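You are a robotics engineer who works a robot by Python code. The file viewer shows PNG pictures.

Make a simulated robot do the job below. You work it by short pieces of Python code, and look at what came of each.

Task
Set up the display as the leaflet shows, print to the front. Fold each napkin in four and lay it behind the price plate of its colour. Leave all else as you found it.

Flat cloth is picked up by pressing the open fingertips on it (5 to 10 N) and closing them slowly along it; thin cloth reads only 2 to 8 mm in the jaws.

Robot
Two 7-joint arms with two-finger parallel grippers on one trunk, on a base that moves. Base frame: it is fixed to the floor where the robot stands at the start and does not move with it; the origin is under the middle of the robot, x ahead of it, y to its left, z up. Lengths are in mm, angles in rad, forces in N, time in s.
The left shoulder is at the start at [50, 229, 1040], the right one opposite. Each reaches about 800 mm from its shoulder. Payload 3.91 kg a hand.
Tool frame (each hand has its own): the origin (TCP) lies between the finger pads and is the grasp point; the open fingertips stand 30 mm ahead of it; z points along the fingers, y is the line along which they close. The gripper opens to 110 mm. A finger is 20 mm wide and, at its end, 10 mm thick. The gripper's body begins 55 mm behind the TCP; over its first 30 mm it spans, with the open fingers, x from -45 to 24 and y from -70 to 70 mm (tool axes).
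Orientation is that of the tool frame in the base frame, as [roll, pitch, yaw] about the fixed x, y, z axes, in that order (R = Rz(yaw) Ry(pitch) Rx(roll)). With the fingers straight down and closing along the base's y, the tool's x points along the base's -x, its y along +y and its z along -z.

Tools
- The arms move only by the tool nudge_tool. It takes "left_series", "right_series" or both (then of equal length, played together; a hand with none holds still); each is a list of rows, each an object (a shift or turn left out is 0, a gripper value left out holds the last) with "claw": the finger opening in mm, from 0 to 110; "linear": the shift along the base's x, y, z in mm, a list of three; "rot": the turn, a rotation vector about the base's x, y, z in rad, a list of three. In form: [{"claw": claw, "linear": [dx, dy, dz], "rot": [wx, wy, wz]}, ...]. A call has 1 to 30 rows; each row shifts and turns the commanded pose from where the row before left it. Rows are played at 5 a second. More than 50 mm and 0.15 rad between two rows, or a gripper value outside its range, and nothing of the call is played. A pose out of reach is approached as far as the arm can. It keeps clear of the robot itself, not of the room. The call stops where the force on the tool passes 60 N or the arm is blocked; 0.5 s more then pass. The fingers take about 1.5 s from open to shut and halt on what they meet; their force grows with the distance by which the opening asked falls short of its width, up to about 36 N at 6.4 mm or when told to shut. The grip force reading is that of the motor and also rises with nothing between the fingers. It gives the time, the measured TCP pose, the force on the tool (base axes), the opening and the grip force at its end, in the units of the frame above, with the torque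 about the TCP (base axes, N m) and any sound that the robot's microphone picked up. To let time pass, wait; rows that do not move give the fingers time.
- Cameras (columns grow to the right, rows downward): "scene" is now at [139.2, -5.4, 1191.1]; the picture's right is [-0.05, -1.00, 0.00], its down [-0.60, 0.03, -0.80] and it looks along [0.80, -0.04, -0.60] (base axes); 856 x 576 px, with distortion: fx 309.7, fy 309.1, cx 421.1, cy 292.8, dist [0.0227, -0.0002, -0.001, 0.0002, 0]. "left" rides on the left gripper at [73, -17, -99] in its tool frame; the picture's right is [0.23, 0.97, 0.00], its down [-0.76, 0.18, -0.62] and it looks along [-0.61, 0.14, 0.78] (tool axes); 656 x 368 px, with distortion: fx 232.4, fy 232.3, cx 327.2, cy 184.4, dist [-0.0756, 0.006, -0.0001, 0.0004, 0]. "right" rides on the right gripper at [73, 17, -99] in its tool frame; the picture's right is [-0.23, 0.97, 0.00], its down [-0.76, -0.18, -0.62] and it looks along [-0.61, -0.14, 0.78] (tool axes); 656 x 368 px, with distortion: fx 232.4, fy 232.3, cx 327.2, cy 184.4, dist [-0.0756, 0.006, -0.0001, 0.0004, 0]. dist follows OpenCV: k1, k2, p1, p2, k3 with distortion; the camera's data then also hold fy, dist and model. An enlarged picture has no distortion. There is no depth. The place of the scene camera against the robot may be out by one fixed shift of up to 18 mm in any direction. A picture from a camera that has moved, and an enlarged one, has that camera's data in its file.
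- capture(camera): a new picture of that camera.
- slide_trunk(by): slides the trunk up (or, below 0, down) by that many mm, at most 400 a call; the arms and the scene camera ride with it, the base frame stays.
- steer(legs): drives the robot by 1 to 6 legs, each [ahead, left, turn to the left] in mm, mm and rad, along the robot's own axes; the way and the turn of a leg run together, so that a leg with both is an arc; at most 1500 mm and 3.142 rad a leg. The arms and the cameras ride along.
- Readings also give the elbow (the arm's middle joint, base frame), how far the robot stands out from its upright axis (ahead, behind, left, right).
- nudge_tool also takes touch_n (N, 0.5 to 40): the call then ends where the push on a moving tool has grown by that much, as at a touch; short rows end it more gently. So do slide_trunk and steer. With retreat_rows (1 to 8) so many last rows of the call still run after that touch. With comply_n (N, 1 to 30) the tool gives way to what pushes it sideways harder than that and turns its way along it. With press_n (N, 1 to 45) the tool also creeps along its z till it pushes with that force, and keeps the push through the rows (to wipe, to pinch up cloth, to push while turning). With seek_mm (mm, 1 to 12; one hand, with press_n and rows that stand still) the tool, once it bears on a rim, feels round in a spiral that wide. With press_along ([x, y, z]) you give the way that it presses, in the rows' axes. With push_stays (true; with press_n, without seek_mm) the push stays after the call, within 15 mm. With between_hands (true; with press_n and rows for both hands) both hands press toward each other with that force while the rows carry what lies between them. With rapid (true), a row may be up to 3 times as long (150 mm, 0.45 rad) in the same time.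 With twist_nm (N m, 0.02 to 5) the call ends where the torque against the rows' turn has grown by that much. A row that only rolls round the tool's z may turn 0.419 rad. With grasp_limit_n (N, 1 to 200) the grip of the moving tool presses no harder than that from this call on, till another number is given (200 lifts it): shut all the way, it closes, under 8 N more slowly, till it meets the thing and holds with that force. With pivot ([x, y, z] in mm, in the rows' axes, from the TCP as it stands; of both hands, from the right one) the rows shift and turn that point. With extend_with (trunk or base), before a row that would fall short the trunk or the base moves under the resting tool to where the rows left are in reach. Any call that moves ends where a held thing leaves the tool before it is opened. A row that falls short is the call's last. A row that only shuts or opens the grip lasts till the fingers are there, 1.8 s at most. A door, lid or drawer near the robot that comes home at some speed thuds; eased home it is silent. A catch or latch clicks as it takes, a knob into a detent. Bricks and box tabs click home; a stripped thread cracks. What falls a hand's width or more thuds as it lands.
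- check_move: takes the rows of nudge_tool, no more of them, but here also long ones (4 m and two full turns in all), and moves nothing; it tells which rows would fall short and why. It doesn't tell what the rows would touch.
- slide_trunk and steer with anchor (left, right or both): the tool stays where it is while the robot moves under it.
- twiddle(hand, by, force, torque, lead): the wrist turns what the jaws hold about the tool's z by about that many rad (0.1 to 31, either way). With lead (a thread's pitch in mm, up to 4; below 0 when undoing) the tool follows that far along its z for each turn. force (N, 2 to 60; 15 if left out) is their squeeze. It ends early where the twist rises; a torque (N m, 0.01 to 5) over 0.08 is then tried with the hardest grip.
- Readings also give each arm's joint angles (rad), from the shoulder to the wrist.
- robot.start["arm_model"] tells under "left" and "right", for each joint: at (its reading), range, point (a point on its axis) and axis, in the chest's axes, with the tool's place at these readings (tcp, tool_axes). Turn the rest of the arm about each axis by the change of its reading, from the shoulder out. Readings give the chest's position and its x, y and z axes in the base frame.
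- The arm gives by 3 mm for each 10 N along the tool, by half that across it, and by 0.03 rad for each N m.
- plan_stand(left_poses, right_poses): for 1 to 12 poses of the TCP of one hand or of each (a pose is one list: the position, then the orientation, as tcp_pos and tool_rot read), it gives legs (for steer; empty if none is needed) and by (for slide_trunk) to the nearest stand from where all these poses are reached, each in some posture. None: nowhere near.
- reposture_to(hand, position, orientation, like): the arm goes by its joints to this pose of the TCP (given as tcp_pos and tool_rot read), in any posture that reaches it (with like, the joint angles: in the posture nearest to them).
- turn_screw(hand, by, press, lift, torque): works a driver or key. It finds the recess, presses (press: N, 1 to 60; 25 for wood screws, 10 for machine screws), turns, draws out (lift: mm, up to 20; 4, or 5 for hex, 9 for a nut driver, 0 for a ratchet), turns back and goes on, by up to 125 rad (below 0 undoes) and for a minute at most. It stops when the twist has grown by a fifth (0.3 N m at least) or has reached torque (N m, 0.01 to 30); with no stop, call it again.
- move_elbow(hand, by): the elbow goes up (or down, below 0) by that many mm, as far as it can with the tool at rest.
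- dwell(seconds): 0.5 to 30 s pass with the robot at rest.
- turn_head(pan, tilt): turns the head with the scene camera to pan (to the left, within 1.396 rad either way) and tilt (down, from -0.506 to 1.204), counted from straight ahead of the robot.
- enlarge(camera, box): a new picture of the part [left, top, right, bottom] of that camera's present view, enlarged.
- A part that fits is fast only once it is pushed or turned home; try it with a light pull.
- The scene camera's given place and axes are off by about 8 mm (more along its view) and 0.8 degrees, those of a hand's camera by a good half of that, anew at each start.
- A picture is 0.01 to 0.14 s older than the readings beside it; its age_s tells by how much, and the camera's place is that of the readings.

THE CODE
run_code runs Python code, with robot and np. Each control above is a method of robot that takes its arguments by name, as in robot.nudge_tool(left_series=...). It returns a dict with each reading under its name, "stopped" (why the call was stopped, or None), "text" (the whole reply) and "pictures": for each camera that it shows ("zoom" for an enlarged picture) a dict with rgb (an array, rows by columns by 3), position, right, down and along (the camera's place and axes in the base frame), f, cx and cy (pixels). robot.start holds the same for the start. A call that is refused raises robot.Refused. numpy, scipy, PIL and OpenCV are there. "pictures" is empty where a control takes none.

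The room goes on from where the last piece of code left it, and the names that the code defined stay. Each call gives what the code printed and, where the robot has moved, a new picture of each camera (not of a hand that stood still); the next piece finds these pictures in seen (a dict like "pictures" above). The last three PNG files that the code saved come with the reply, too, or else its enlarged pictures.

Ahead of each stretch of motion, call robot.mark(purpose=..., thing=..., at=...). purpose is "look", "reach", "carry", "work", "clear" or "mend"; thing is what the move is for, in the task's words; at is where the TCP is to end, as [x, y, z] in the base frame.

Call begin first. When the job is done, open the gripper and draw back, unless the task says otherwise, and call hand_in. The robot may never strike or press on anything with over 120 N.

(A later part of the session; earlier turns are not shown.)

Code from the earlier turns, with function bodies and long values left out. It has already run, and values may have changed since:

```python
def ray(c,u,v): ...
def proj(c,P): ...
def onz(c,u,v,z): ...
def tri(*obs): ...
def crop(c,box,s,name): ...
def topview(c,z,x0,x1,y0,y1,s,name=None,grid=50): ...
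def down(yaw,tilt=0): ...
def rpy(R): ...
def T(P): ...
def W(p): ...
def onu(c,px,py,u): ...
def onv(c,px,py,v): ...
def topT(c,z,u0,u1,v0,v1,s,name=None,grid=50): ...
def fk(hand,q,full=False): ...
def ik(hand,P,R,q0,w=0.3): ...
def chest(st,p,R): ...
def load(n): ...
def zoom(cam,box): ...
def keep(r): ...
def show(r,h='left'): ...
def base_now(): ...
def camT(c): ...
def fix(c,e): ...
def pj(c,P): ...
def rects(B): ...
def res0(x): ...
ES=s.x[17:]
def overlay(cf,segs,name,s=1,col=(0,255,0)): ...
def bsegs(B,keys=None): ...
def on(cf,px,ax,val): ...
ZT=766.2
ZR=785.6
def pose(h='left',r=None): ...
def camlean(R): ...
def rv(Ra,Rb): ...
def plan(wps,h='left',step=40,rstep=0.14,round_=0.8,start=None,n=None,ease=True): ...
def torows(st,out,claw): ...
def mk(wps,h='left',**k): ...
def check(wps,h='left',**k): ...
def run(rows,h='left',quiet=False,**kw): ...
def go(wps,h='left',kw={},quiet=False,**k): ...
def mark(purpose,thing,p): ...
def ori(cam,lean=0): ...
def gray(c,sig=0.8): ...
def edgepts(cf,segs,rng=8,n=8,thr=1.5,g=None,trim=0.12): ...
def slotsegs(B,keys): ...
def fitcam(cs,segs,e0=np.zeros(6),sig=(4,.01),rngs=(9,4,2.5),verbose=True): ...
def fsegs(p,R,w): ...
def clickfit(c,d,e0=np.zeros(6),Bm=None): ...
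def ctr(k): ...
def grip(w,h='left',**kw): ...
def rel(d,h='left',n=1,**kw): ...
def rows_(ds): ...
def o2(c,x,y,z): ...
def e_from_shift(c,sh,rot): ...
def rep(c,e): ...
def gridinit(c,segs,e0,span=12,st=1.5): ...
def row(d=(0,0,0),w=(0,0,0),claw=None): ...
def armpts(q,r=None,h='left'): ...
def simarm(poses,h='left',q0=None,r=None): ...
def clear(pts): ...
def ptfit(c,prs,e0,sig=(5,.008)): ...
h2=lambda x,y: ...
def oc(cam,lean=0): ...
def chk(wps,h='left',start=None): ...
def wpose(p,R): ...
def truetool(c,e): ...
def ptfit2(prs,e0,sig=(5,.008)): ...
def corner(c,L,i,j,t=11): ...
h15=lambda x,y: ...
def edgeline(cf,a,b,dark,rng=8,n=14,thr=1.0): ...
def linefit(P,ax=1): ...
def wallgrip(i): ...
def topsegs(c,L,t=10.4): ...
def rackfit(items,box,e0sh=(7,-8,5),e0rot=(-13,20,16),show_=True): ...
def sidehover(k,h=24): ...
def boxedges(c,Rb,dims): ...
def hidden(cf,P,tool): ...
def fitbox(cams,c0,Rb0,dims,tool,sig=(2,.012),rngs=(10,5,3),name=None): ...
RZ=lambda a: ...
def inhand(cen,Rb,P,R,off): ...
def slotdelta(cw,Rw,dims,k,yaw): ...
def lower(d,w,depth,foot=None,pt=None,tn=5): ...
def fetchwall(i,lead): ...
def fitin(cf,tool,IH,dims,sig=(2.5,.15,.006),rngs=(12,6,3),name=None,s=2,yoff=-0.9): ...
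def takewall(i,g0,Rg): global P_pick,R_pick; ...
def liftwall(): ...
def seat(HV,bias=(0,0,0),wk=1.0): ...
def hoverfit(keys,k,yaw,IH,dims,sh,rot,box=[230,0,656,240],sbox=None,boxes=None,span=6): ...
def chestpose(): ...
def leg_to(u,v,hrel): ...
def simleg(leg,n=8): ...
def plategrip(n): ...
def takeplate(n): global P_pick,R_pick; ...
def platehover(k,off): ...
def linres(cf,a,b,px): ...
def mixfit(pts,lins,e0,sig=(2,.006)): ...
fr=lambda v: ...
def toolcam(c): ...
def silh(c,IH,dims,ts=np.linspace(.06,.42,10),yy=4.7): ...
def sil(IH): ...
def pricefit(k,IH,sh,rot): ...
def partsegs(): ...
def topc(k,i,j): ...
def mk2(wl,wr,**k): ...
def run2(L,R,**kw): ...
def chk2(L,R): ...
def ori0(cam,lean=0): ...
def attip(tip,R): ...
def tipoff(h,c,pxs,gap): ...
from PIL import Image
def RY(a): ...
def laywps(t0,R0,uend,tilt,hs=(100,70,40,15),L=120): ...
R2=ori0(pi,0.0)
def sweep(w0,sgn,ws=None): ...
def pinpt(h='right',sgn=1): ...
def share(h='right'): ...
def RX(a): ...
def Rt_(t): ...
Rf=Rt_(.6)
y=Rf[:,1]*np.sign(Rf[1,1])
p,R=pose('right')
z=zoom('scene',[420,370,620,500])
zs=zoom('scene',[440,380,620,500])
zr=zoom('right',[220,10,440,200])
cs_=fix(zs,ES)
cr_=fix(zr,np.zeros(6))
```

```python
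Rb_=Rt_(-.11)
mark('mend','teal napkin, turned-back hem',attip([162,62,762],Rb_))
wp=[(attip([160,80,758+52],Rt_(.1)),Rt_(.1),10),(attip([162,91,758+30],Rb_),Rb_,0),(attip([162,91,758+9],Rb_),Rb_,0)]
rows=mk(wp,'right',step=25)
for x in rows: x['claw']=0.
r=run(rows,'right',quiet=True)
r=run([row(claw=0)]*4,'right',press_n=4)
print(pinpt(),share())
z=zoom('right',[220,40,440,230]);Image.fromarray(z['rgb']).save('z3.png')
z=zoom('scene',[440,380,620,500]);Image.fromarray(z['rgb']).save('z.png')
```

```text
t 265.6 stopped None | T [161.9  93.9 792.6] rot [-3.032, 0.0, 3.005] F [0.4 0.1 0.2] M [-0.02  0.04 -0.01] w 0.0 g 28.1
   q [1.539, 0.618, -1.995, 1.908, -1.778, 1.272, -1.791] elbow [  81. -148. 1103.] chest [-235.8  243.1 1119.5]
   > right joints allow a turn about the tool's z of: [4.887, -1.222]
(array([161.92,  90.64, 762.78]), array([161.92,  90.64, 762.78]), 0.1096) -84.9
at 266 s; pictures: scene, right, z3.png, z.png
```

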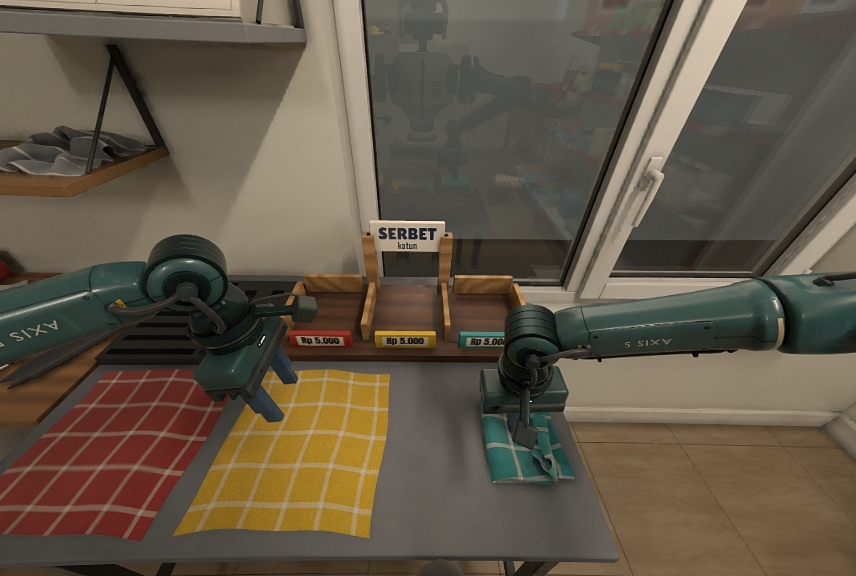

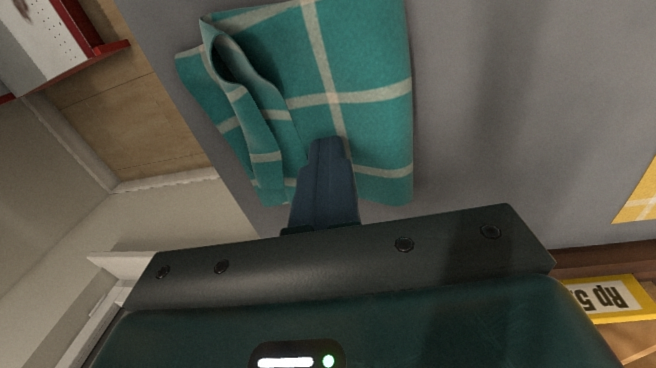

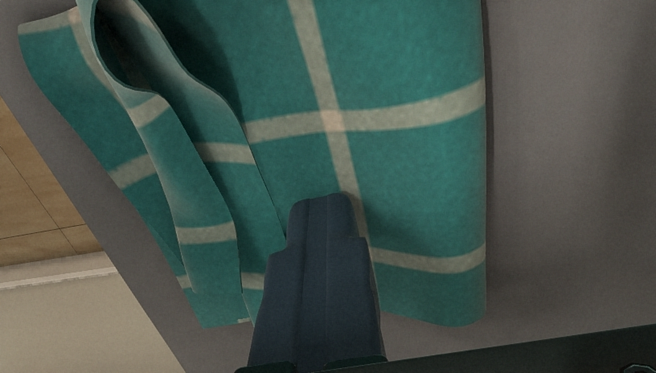

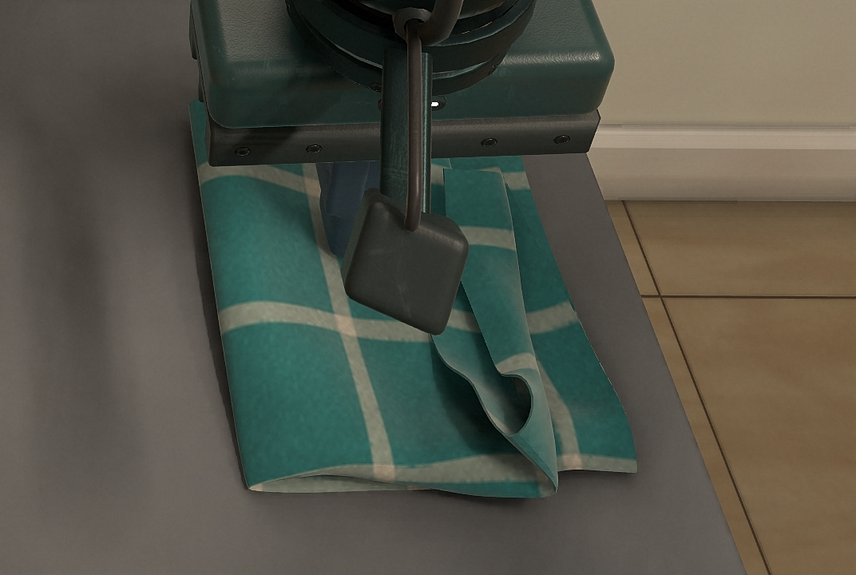

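```python
r=run([row(claw=0)]*4,'right',press_n=5)
print(pinpt(),share())
def pinrows(sched,w0,t0,side):
    "rows that keep one finger's inner tip edge still; side=+1: the finger on +v stands; t: tilt as in Rt_"
    def tcp(w,t):
        R=RX(t);y=R@np.array([0,1.,0]);zz=R@np.array([0,0,-1.])
        return -side*y*w/2-zz*30
    rows=[];w,t=w0,t0
    for w1,t1,*c in sched:
        rows.append(row(tcp(w1,t1)-tcp(w,t),(t1-t,0,0),claw=c[0] if c else w1));w,t=w1,t1
    return rows
rows=pinrows([(13,-.075),(20,-.06),(28,-.05),(36,-.042),(44,-.036),(52,-.032),(59,-.03)],0,-.11,1)
r=run(rows+[row(claw=59)]*2,'right',press_n=5)
print(pinpt(),share())
z=zoom('right',[200,0,460,230]);Image.fromarray(z['rgb']).save('z3.png')
z=zoom('scene',[440,380,620,500]);Image.fromarray(z['rgb']).save('z.png')
```

```text
t 266.6 stopped None | T [162.1  93.9 789.6] rot [-3.032, 0.002, 3.005] F [-0.4 -0.2  5.2] M [0.01 0.06 0.  ] w 0.0 g 28.2
   q [1.532, 0.616, -1.997, 1.902, -1.784, 1.267, -1.791] elbow [  81. -148. 1101.] chest [-236.1  243.1 1119.6]
   > right joints allow a turn about the tool's z of: [4.887, -1.222]
(array([162.19,  90.57, 759.78]), array([162.19,  90.57, 759.78]), 0.1096) 3.1
t 268.7 stopped None | T [162.3  62.6 789.6] rot [-3.114, 0.005, 3.005] F [-0.2  1.4  5.2] M [0.16 0.05 0.01] w 59.0 g 0.4
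   q [1.531, 0.764, -1.995, 1.946, -1.791, 1.189, -1.897] elbow [  54. -185. 1102.] chest [-236.1  243.2 1119.6]
   > right joints allow a turn about the tool's z of: [5.061, -1.047]
(array([162.44,  32.27, 760.43]), array([162.44,  91.24, 758.8 ]), 0.0276) 23.6
at 269 s; pictures: scene, right, z3.png, z.png
```

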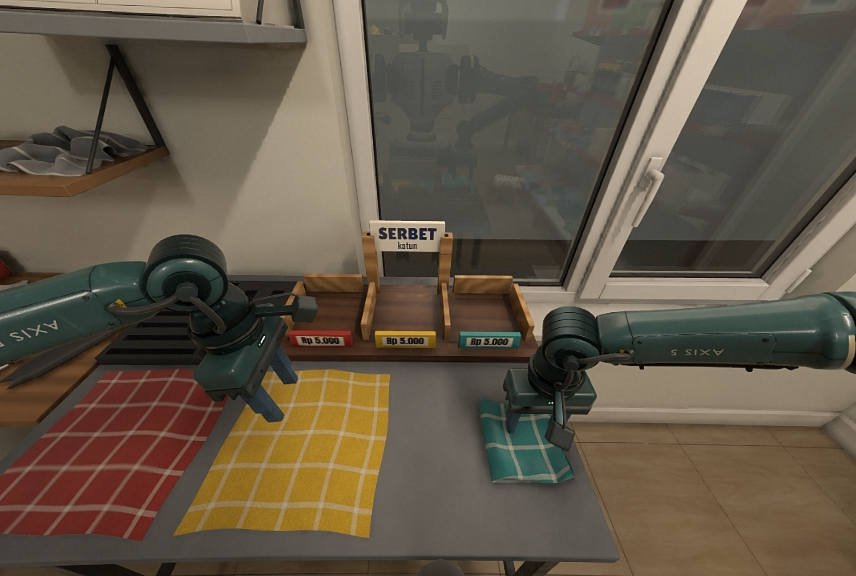

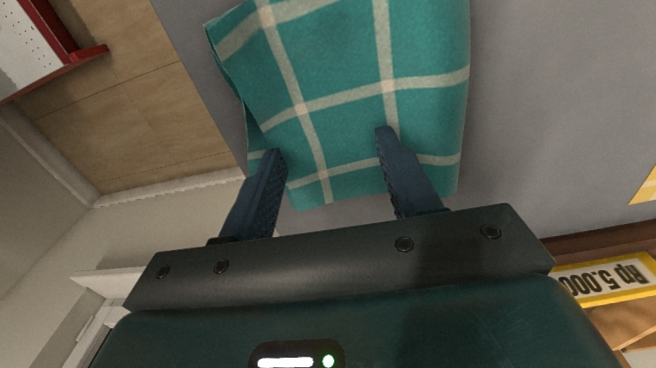

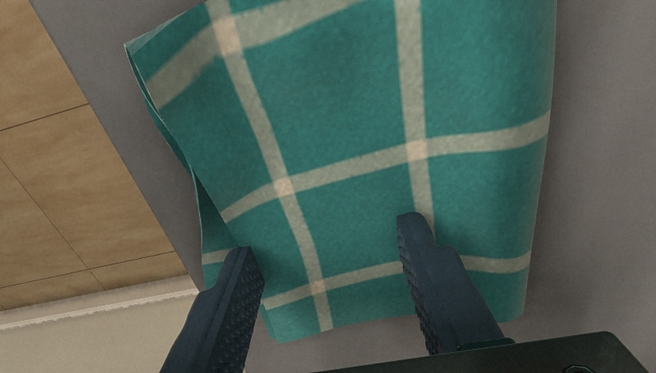

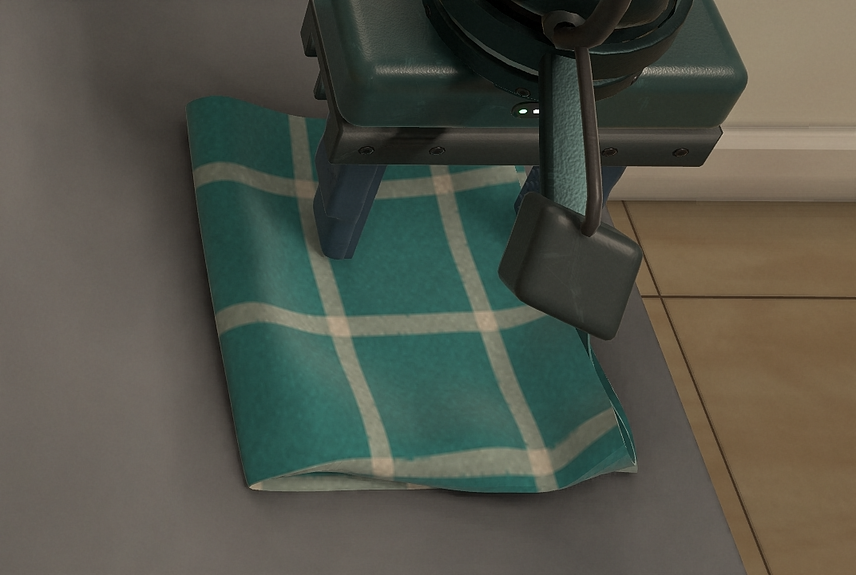

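```python
Rc_=Rt_(-.057)
p,R=pose('right')
mark('reach','teal napkin, by its second fold',attip([143,129,760],Rc_))
wp=[(p+[0,2,32],None,59),(attip([143,120,758+36],Rc_),Rc_,48),(attip([143,129,758+22],Rc_),Rc_,48)]
rows=mk(wp,'right',step=24)
for i,x in enumerate(rows):
    x.pop('claw')
    if i>=3: x['claw']=48.
r=run(rows,'right')
print(pinpt())
c=fix(robot.capture(camera='right')['pictures']['right'],np.zeros(6))
topview(c,758+7,50,240,-10,200,4,'top_right.png',grid=10)
z=zoom('scene',[440,380,620,500]);Image.fromarray(z['rgb']).save('z.png')
```

```text
t 270.3 stopped None | T [142.7 129.4 808.1] rot [-3.081, -0.002, 3.004] F [ 0.4 -0.1  0.5] M [0.01 0.05 0.  ] w 48.1 g 0.1
   q [1.536, 0.572, -1.941, 1.969, -1.763, 1.286, -1.695] elbow [  88. -136. 1103.] chest [-235.8  243.  1119.6]
   > right joints allow a turn about the tool's z of: [4.712, -1.222]
(array([142.62, 103.62, 779.61]), array([142.66, 151.63, 776.7 ]), 0.0606)
at 270 s; pictures: scene, right, top_right.png, z.png
```

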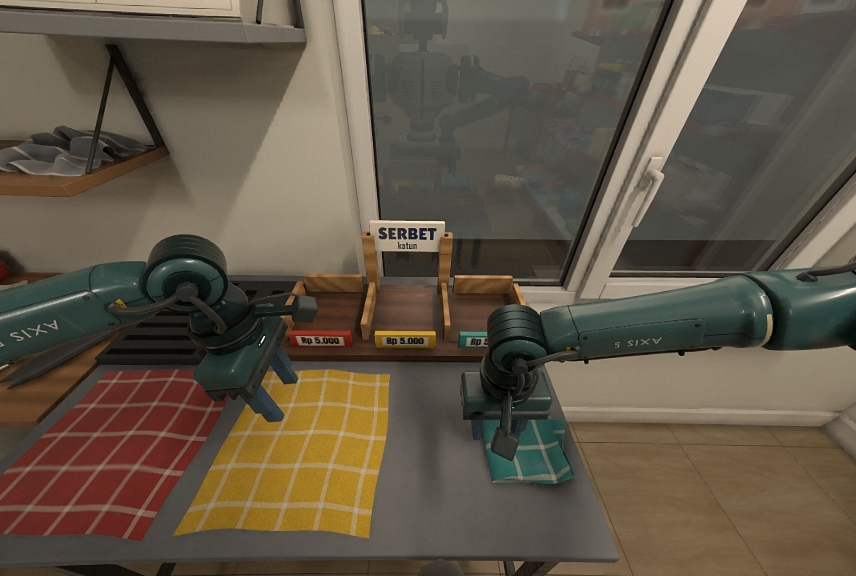

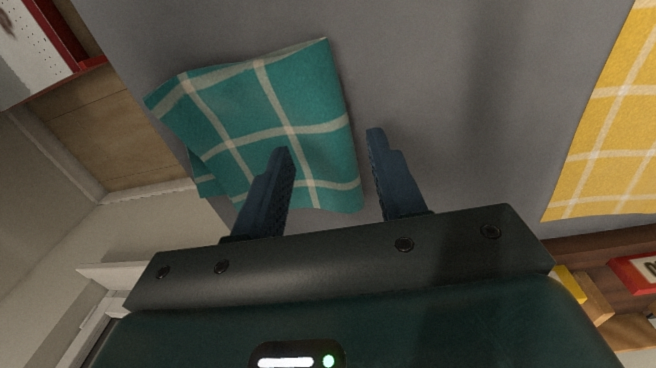

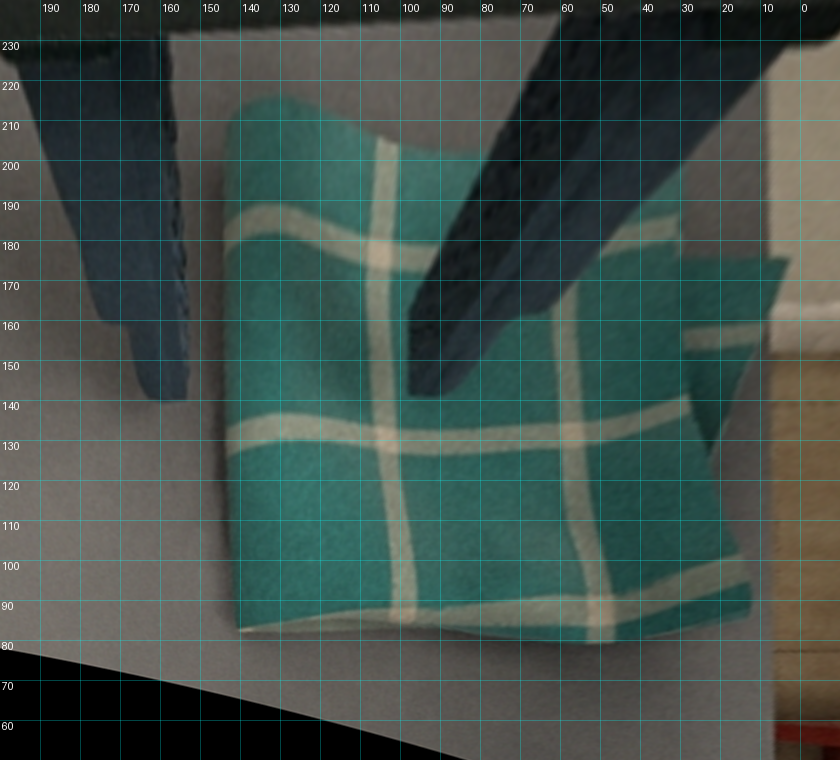

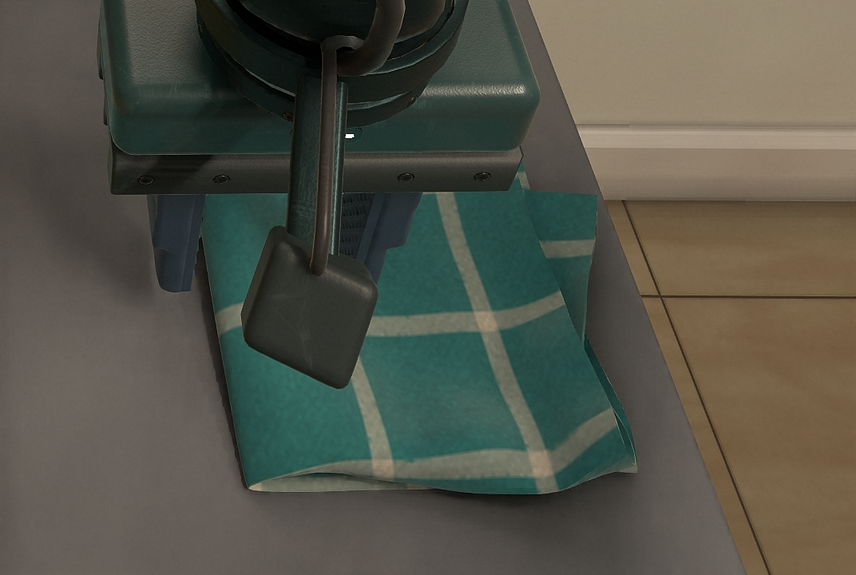

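```python
r=run([row((0,0,-8)),row((0,0,-7))],'right',quiet=True)
r=run([row(claw=48)]*5,'right',press_n=7)
print(pinpt(),share())
sched=[(43,-.064),(38,-.07),(33,-.078),(28,-.088),(23,-.1),(18,-.12),(14,-.14),(6,-.16,0)]
rows=[row((0,-1.5,0))]+pinrows(sched,48,-.057,-1)
r=run(rows+[row(claw=0)]*3,'right',press_n=7)
print(pinpt(),share())
z=zoom('right',[240,30,440,220]);Image.fromarray(z['rgb']).save('z2.png')
mark('carry','teal napkin',attip([418,140,758+19+14],Rt_(-.5)))
r=run([row((0,0,8)),row((0,-2,12)),row((0,-4,16)),row((0,-4,14))],'right')
z=zoom('right',[200,30,440,230]);Image.fromarray(z['rgb']).save('z3.png')
z=zoom('scene',[440,380,620,500]);Image.fromarray(z['rgb']).save('z.png')
```

```text
t 272.3 stopped None | T [142.3 129.6 788.5] rot [-3.089, -0.001, 3.005] F [-0.4 -1.   8.3] M [0.23 0.13 0.01] w 47.9 g 0.0
   q [1.494, 0.565, -1.96, 1.941, -1.803, 1.25, -1.7] elbow [  88. -134. 1091.] chest [-236.2  243.1 1119.6]
   > right joints allow a turn about the tool's z of: [5.061, -1.222]
(array([142.25, 104.09, 759.8 ]), array([142.25, 151.92, 757.28]), 0.0526) 31.7
t 274.8 stopped None | T [142.  111.7 789.2] rot [-2.983, -0.007, 3.007] F [-0.8  2.5  6.5] M [0.02 0.   0.01] w 6.5 g 10.2
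   q [1.517, 0.548, -1.988, 1.936, -1.799, 1.333, -1.691] elbow [  90. -129. 1096.] chest [-236.2  243.3 1119.6]
   > right joints allow a turn about the tool's z of: [5.061, -1.222]
(array([141.83, 103.73, 760.09]), array([141.81, 110.15, 759.06]), 0.1586) -8.6
t 276.1 stopped None | T [142.7 100.1 836.9] rot [-2.981, -0.009, 3.006] F [ 0.3 -0.2  0.3] M [ 0.03  0.05 -0.01] w 2.7 g 36.3
   q [1.609, 0.616, -1.937, 2.011, -1.71, 1.407, -1.719] elbow [  82. -146. 1122.] chest [-235.8  243.1 1119.5]
   > right joints allow a turn about the tool's z of: [4.712, -1.222]
at 276 s; pictures: scene, right, z2.png, z3.png, z.png
```

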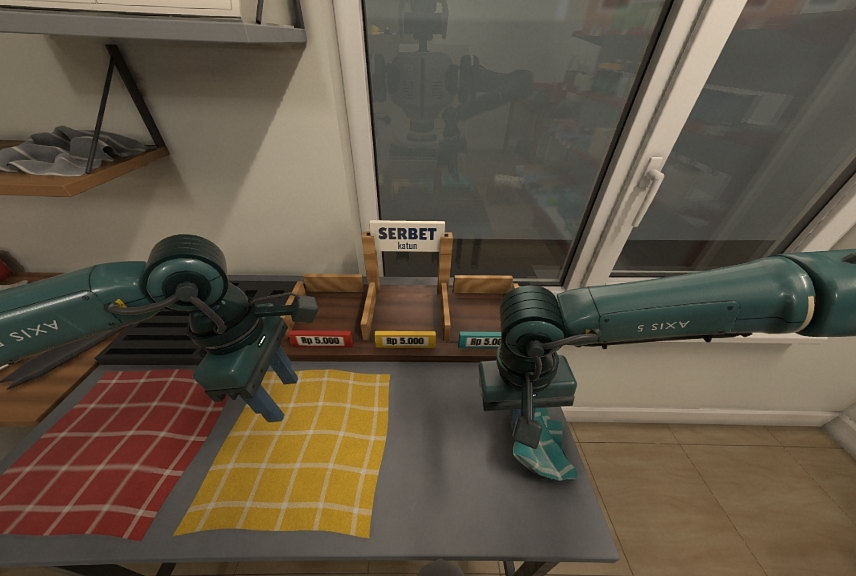

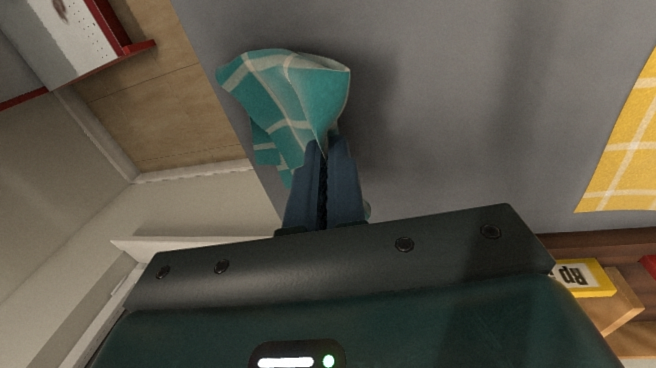

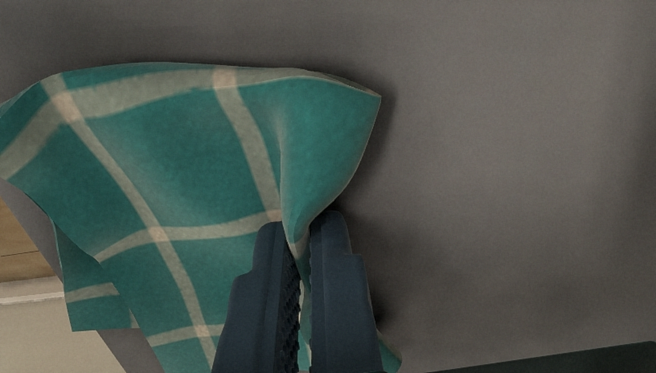

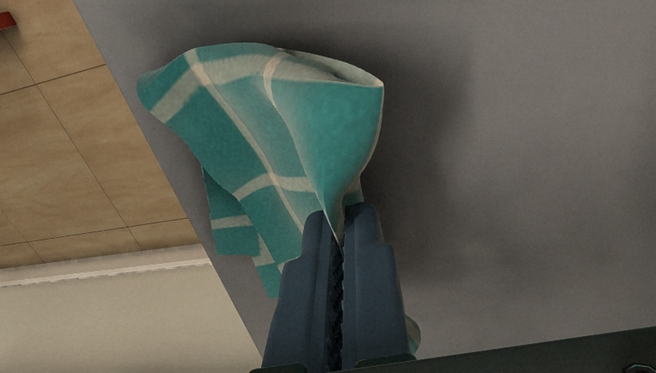

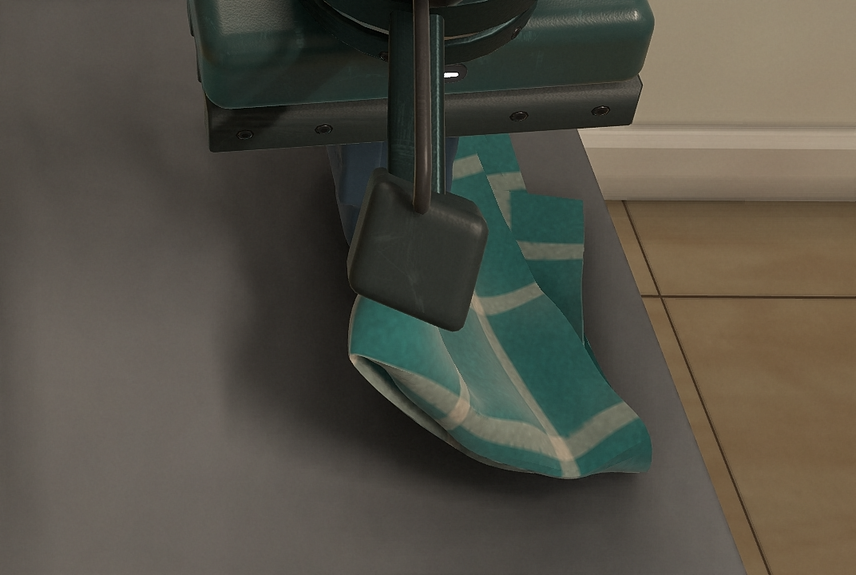

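```python
R0_=Rt_(-.16)
wp=[(attip([146,100,758+115],R0_),R0_),(attip([190,95,758+178],R0_),R0_),(attip([330,88,758+185],R0_),R0_),(attip([418,85,758+175],R0_),R0_)]
print(chk(wp,'right'))
r=go(wp,'right',step=28)
zr=zoom('right',[200,30,460,230]);Image.fromarray(zr['rgb']).save('z3.png')
zs=zoom('scene',[410,240,570,370]);Image.fromarray(zs['rgb']).save('z.png')
```

```text
every row is in reach
t 279.6 stopped None | T [417.5  89.7 962.2] rot [-2.978, 0.007, 2.997] F [ 0.4 -0.   0.1] M [0.   0.05 0.  ] w 2.7 g 35.8
   q [1.644, -0.049, -1.773, 0.243, -1.513, 1.634, -2.843] elbow [ 124.   52. 1138.] chest [-235.9  242.8 1119.8]
   > right joints allow a turn about the tool's z of: [5.934, -0.175]
at 280 s; pictures: scene, right, z3.png, z.png
```

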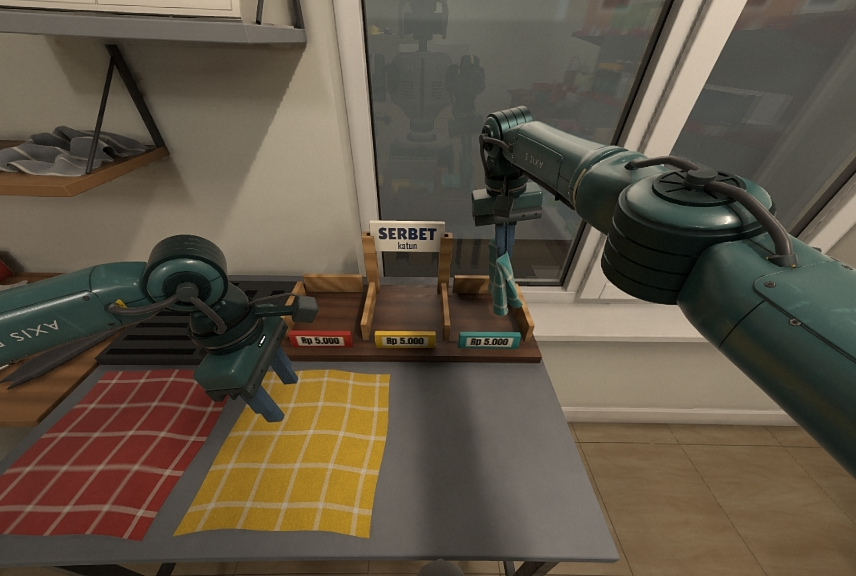

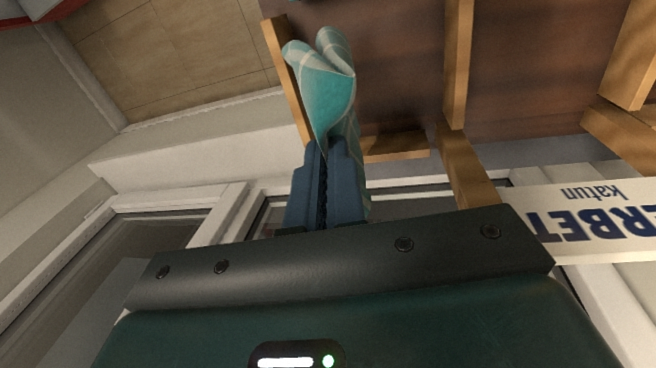

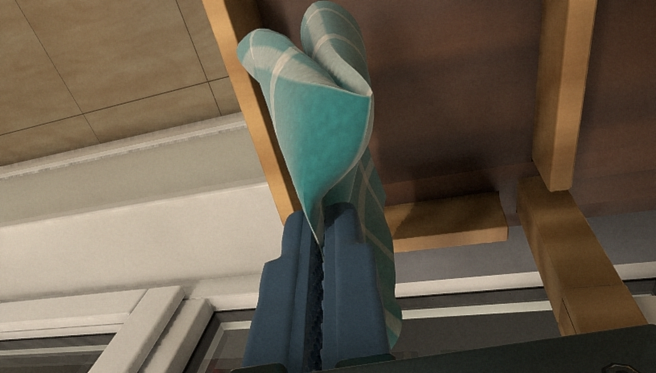

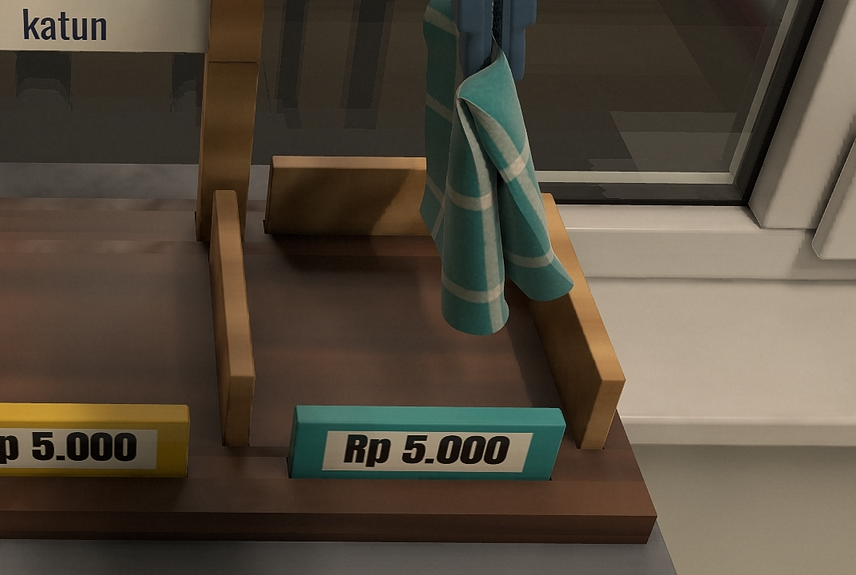

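```python
cs_=fix(zs,ES);cr_=fix(zr,np.zeros(6))
# hand camera offset from the walls
OFFR=np.array([0,2.5,-8.5]);cr2=dict(cr_);cr2['position']=cr_['position']-OFFR
overlay(cr2,partsegs(),'ov.png',2)
for nm,a,b in [('centre corner',(458,98),(372,96)),('left tube end',(480,334),(322,3)),('right tube end',(562,298),(243,40))]:
    P,e=tri((cs_,*a),(cr2,*b));print(nm,P.round(1),e)
p,R=pose('right');print('tip',(p+R[:,2]*30-OFFR).round(1))
for px in [(421,210),(424,30),(440,245)]: print(px,on(cs_,px,0,478).round())
def Rtl(t,lean): return RX(t)@RY(-lean)@R2
ZFL=785.6-8.5
for lean in (0,0.12,0.2):
    wp=[(attip([420,66,ZFL+112],Rtl(-.16,lean/2)),Rtl(-.16,lean/2)),(attip([420,80,ZFL+88],Rtl(-.2,lean)),Rtl(-.2,lean)),(attip([420,142,ZFL+18],Rtl(-.5,lean)),Rtl(-.5,lean))]
    print(lean,Rtl(-.5,lean)[:,2].round(2),chk(wp,'right'))
```

```text
centre corner [372.  110.1 961.4] [0.6, 0.6]
left tube end [360.   81.9 842.3] [1.4, 1.4]
right tube end [363.7  47.6 862. ] [1.7, 1.7]
tip [417.6  82.3 941.1]
(421, 210) [478.  89. 822.]
(424, 30) [478. 103. 931.]
(440, 245) [478.  75. 798.]
0 [ 0.   -0.48 -0.88] right hand would fall short: row 2, 3 (row 2: the arm is stretched; short by 17.0 mm and 0.017 rad; no clear posture reaches the last pose from here; it does with the base 100.0 mm ahead and 0.0 to the left and the trunk moved by -150.0
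0.12 [ 0.12 -0.48 -0.87] right hand would fall short: row 3 (row 3: the arm is stretched; short by 44.0 mm and 0.14 rad; no clear posture reaches the last pose from here; it does with the base 100.0 mm ahead and 0.0 to the left; it does with the tool turned by [0.332, -0.349, 0.209] rad about the base axes
0.2 [ 0.2  -0.47 -0.86] right hand would fall short: row 3 (row 3: the arm is stretched; short by 14.0 mm and 0.035 rad; the last pose is in reach with the trunk moved by -50.0 mm
at 281 s; pictures: scene, ov.png
```

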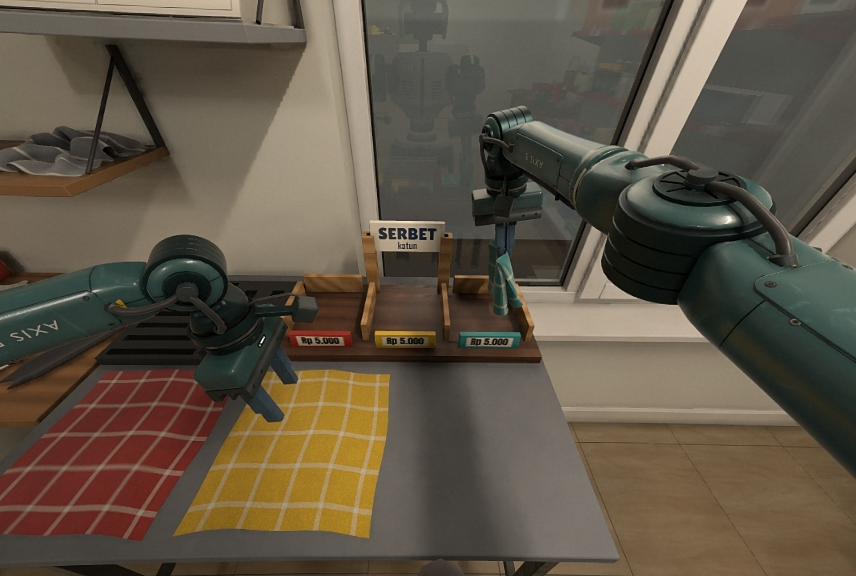

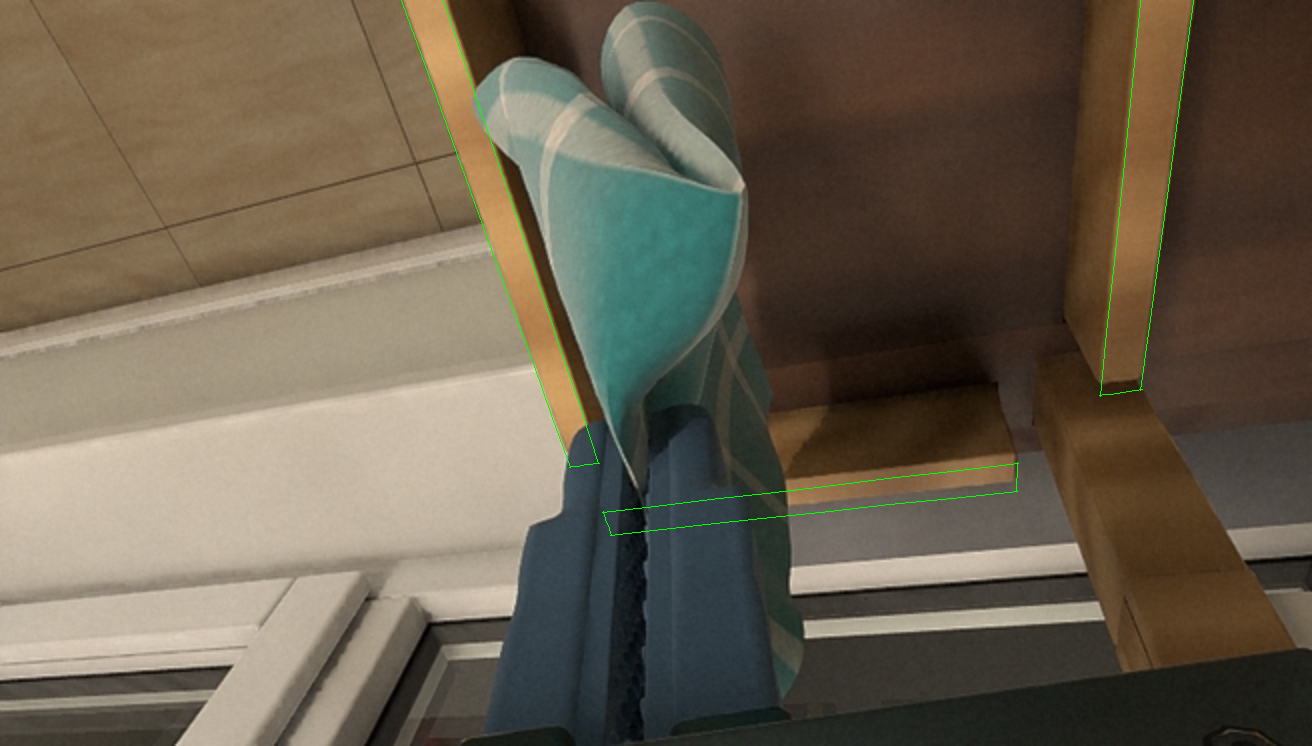

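```python
for lean,tl_ in ((0.25,-.45),(0.22,-.35),(0.3,-.45)):
    Ra=Rtl(-.16,lean*.8);Rb=Rtl(-.2,lean);Rc=Rtl(tl_,lean)
    wp=[(attip([421,72,ZFL+125],Ra),Ra),(attip([421,74,ZFL+100],Rb),Rb),(attip([421,92,ZFL+70],Rb),Rb),(attip([421,140,ZFL+18],Rc),Rc)]
    print(lean,tl_,Rc[:,2].round(2),chk2([row()]*len(mk(wp,'right',step=16)),mk(wp,'right',step=16)))
```

```text
0.25 -0.45 [ 0.25 -0.42 -0.87] every row is in reach
0.22 -0.35 [ 0.22 -0.33 -0.92] every row is in reach
0.3 -0.45 [ 0.3  -0.42 -0.86] every row is in reach
at 281 s; pictures: scene
```

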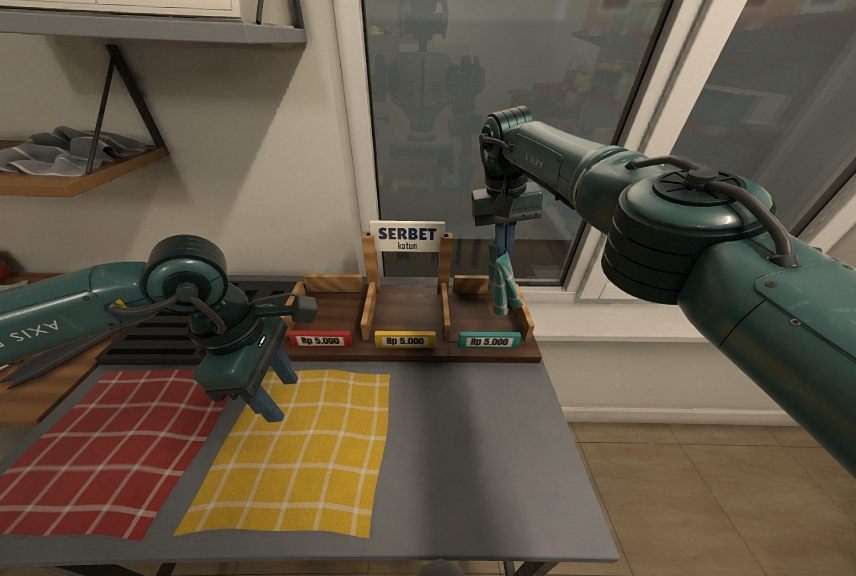

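```python
lean=.25
Ra=Rtl(-.16,.16);Rb=Rtl(-.22,.22);Rb2=Rtl(-.32,lean);Rc=Rtl(-.45,lean)
wp=[(attip([412,75,ZFL+138],Ra),Ra),(attip([412,57,ZFL+119],Rb),Rb),(attip([413,60,ZFL+104],Rb),Rb),(attip([414,94,ZFL+70],Rb2),Rb2),(attip([414,140,ZFL+22],Rc),Rc)]
rows=mk(wp,'right',step=12)
s=chk2([row()]*len(rows),rows);print(len(rows),s)
if s.startswith('every'):
    r=run(rows,'right')
    zr=zoom('right',[170,0,470,230]);Image.fromarray(zr['rgb']).save('z3.png')
    zs=zoom('scene',[410,250,560,365]);Image.fromarray(zs['rgb']).save('z.png')
```

```text
17 every row is in reach
t 284.3 stopped None | T [406.7 152.7 825.9] rot [-2.684, 0.222, 3.119] F [ 0.1 -0.2  0.3] M [0.08 0.02 0.  ] w 2.7 g 35.4
   q [1.449, -0.126, -1.977, 0.525, -1.803, 1.363, -2.429] elbow [ 118.   74. 1075.] chest [-235.8  243.1 1119.8]
   > right joints allow a turn about the tool's z of: [5.411, -0.524]
at 284 s; pictures: scene, right, z3.png, z.png
```

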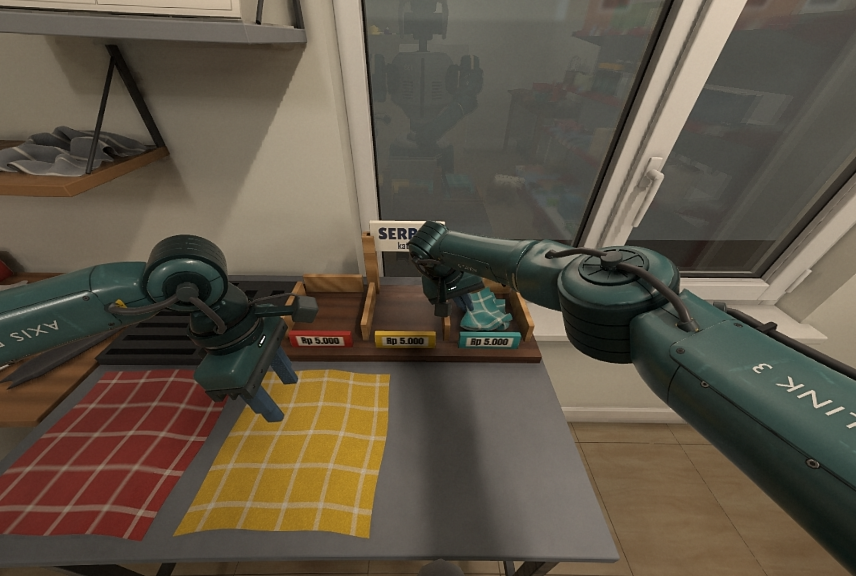

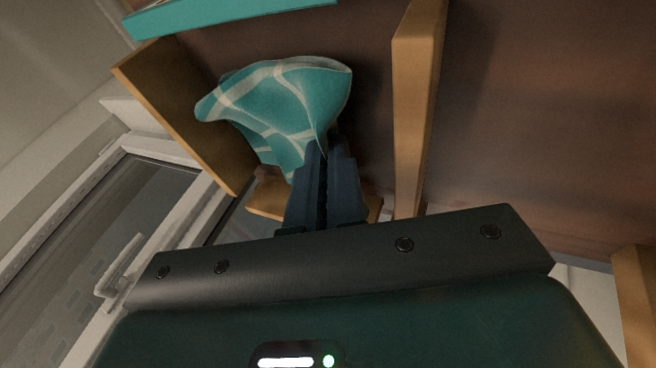

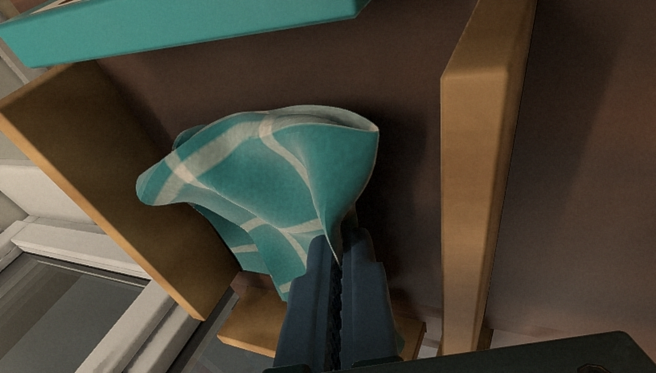

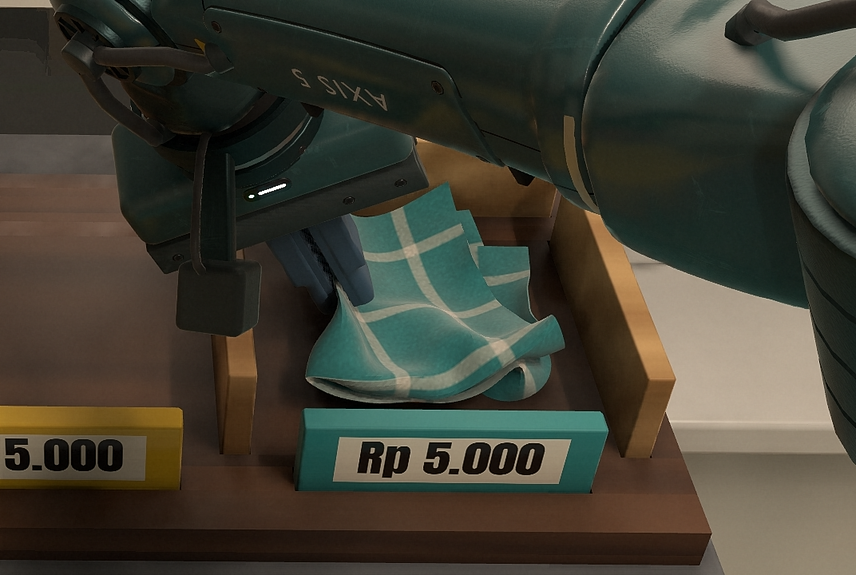

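```python
zs=zoom('scene',[455,280,520,335]);Image.fromarray(zs['rgb']).save('z.png')
zr=zoom('right',[180,40,370,190]);Image.fromarray(zr['rgb']).save('z3.png')
cs_=fix(zoom('scene',[410,250,560,365]),ES)
topview(cs_,ZR+8,320,520,10,210,4,'top.png',grid=10)
```

```text
at 286 s; pictures: z.png, z3.png, top.png
```

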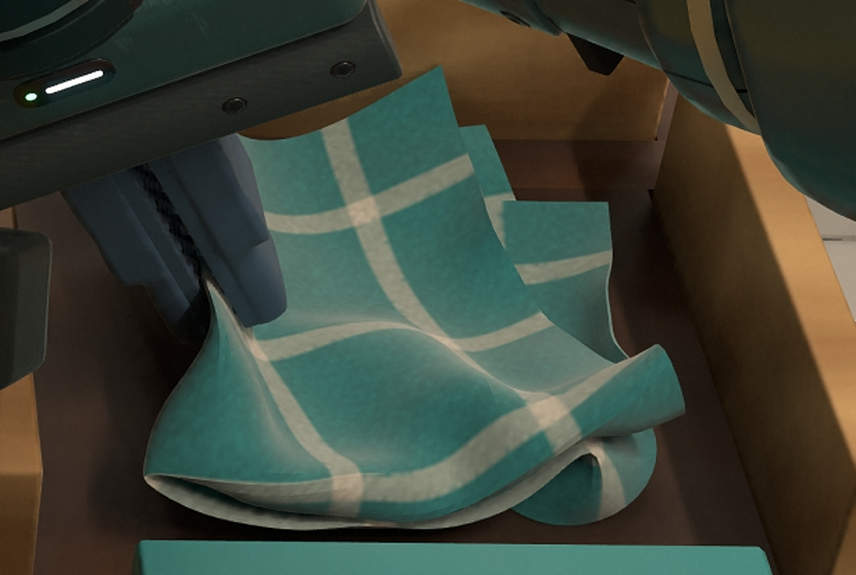

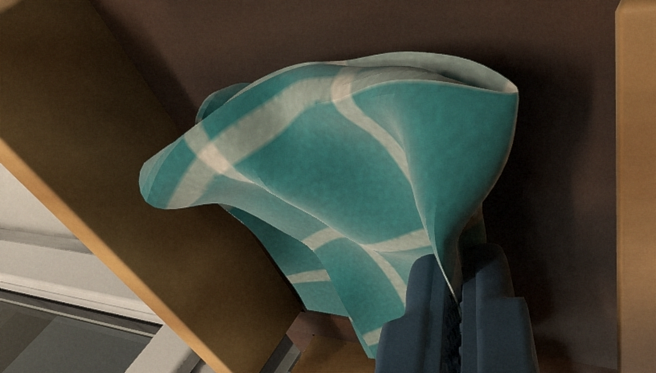

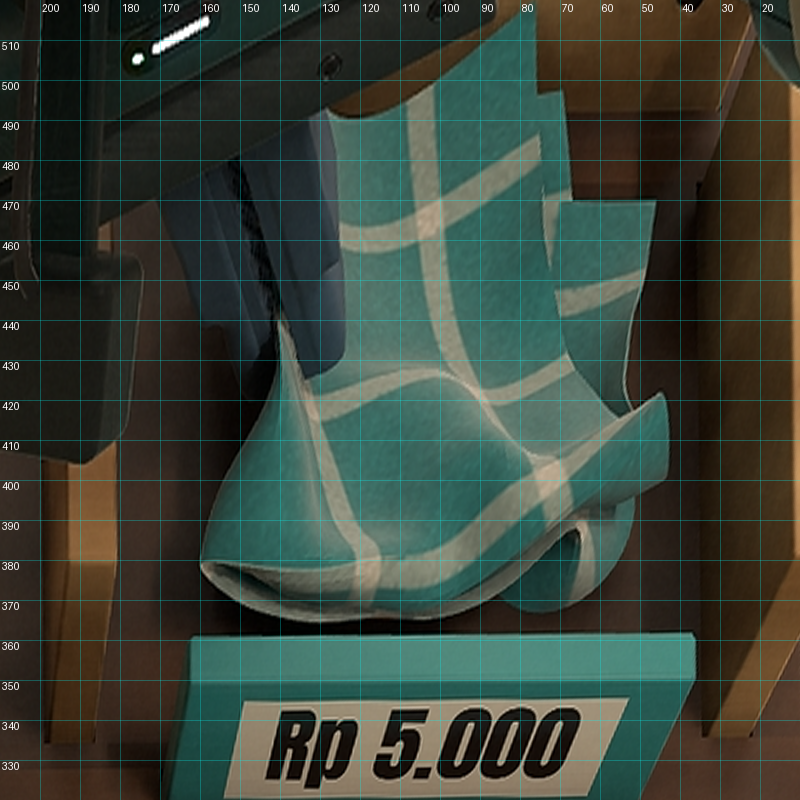

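```python
mark('mend','teal napkin, curled end',attip([414,140,ZFL+18],Rc))
Ra=Rtl(-.25,.2);Rb=Rtl(-.1,.2)
wp=[(attip([414,110,ZFL+80],Rb2),Rb2),(attip([414,85,ZFL+150],Ra),Ra),(attip([414,55,ZFL+172],Rb),Rb),(attip([414,10,ZFL+168],Rb),Rb),(attip([414,6,ZFL+138],Rb),Rb)]
rows=mk(wp,'right',step=22)
s=chk2([row()]*len(rows),rows);print(len(rows),s)
if s.startswith('every'):
    r=run(rows,'right')
    zr=zoom('right',[170,0,470,230]);Image.fromarray(zr['rgb']).save('z3.png')
    zs=zoom('scene',[440,240,600,365]);Image.fromarray(zs['rgb']).save('z.png')
```

```text
14 every row is in reach
t 289.4 stopped None | T [408.4   9.  943.7] rot [-3.033, 0.195, 3.025] F [ 0.2 -0.2  0.3] M [0.01 0.04 0.01] w 2.7 g 35.7
   q [1.695, 0.461, -1.801, 0.993, -1.574, 1.368, -2.602] elbow [ 102. -103. 1151.] chest [-235.8  243.1 1120.3]
   > right joints allow a turn about the tool's z of: [5.585, -0.349]
at 290 s; pictures: scene, right, z3.png, z.png
```

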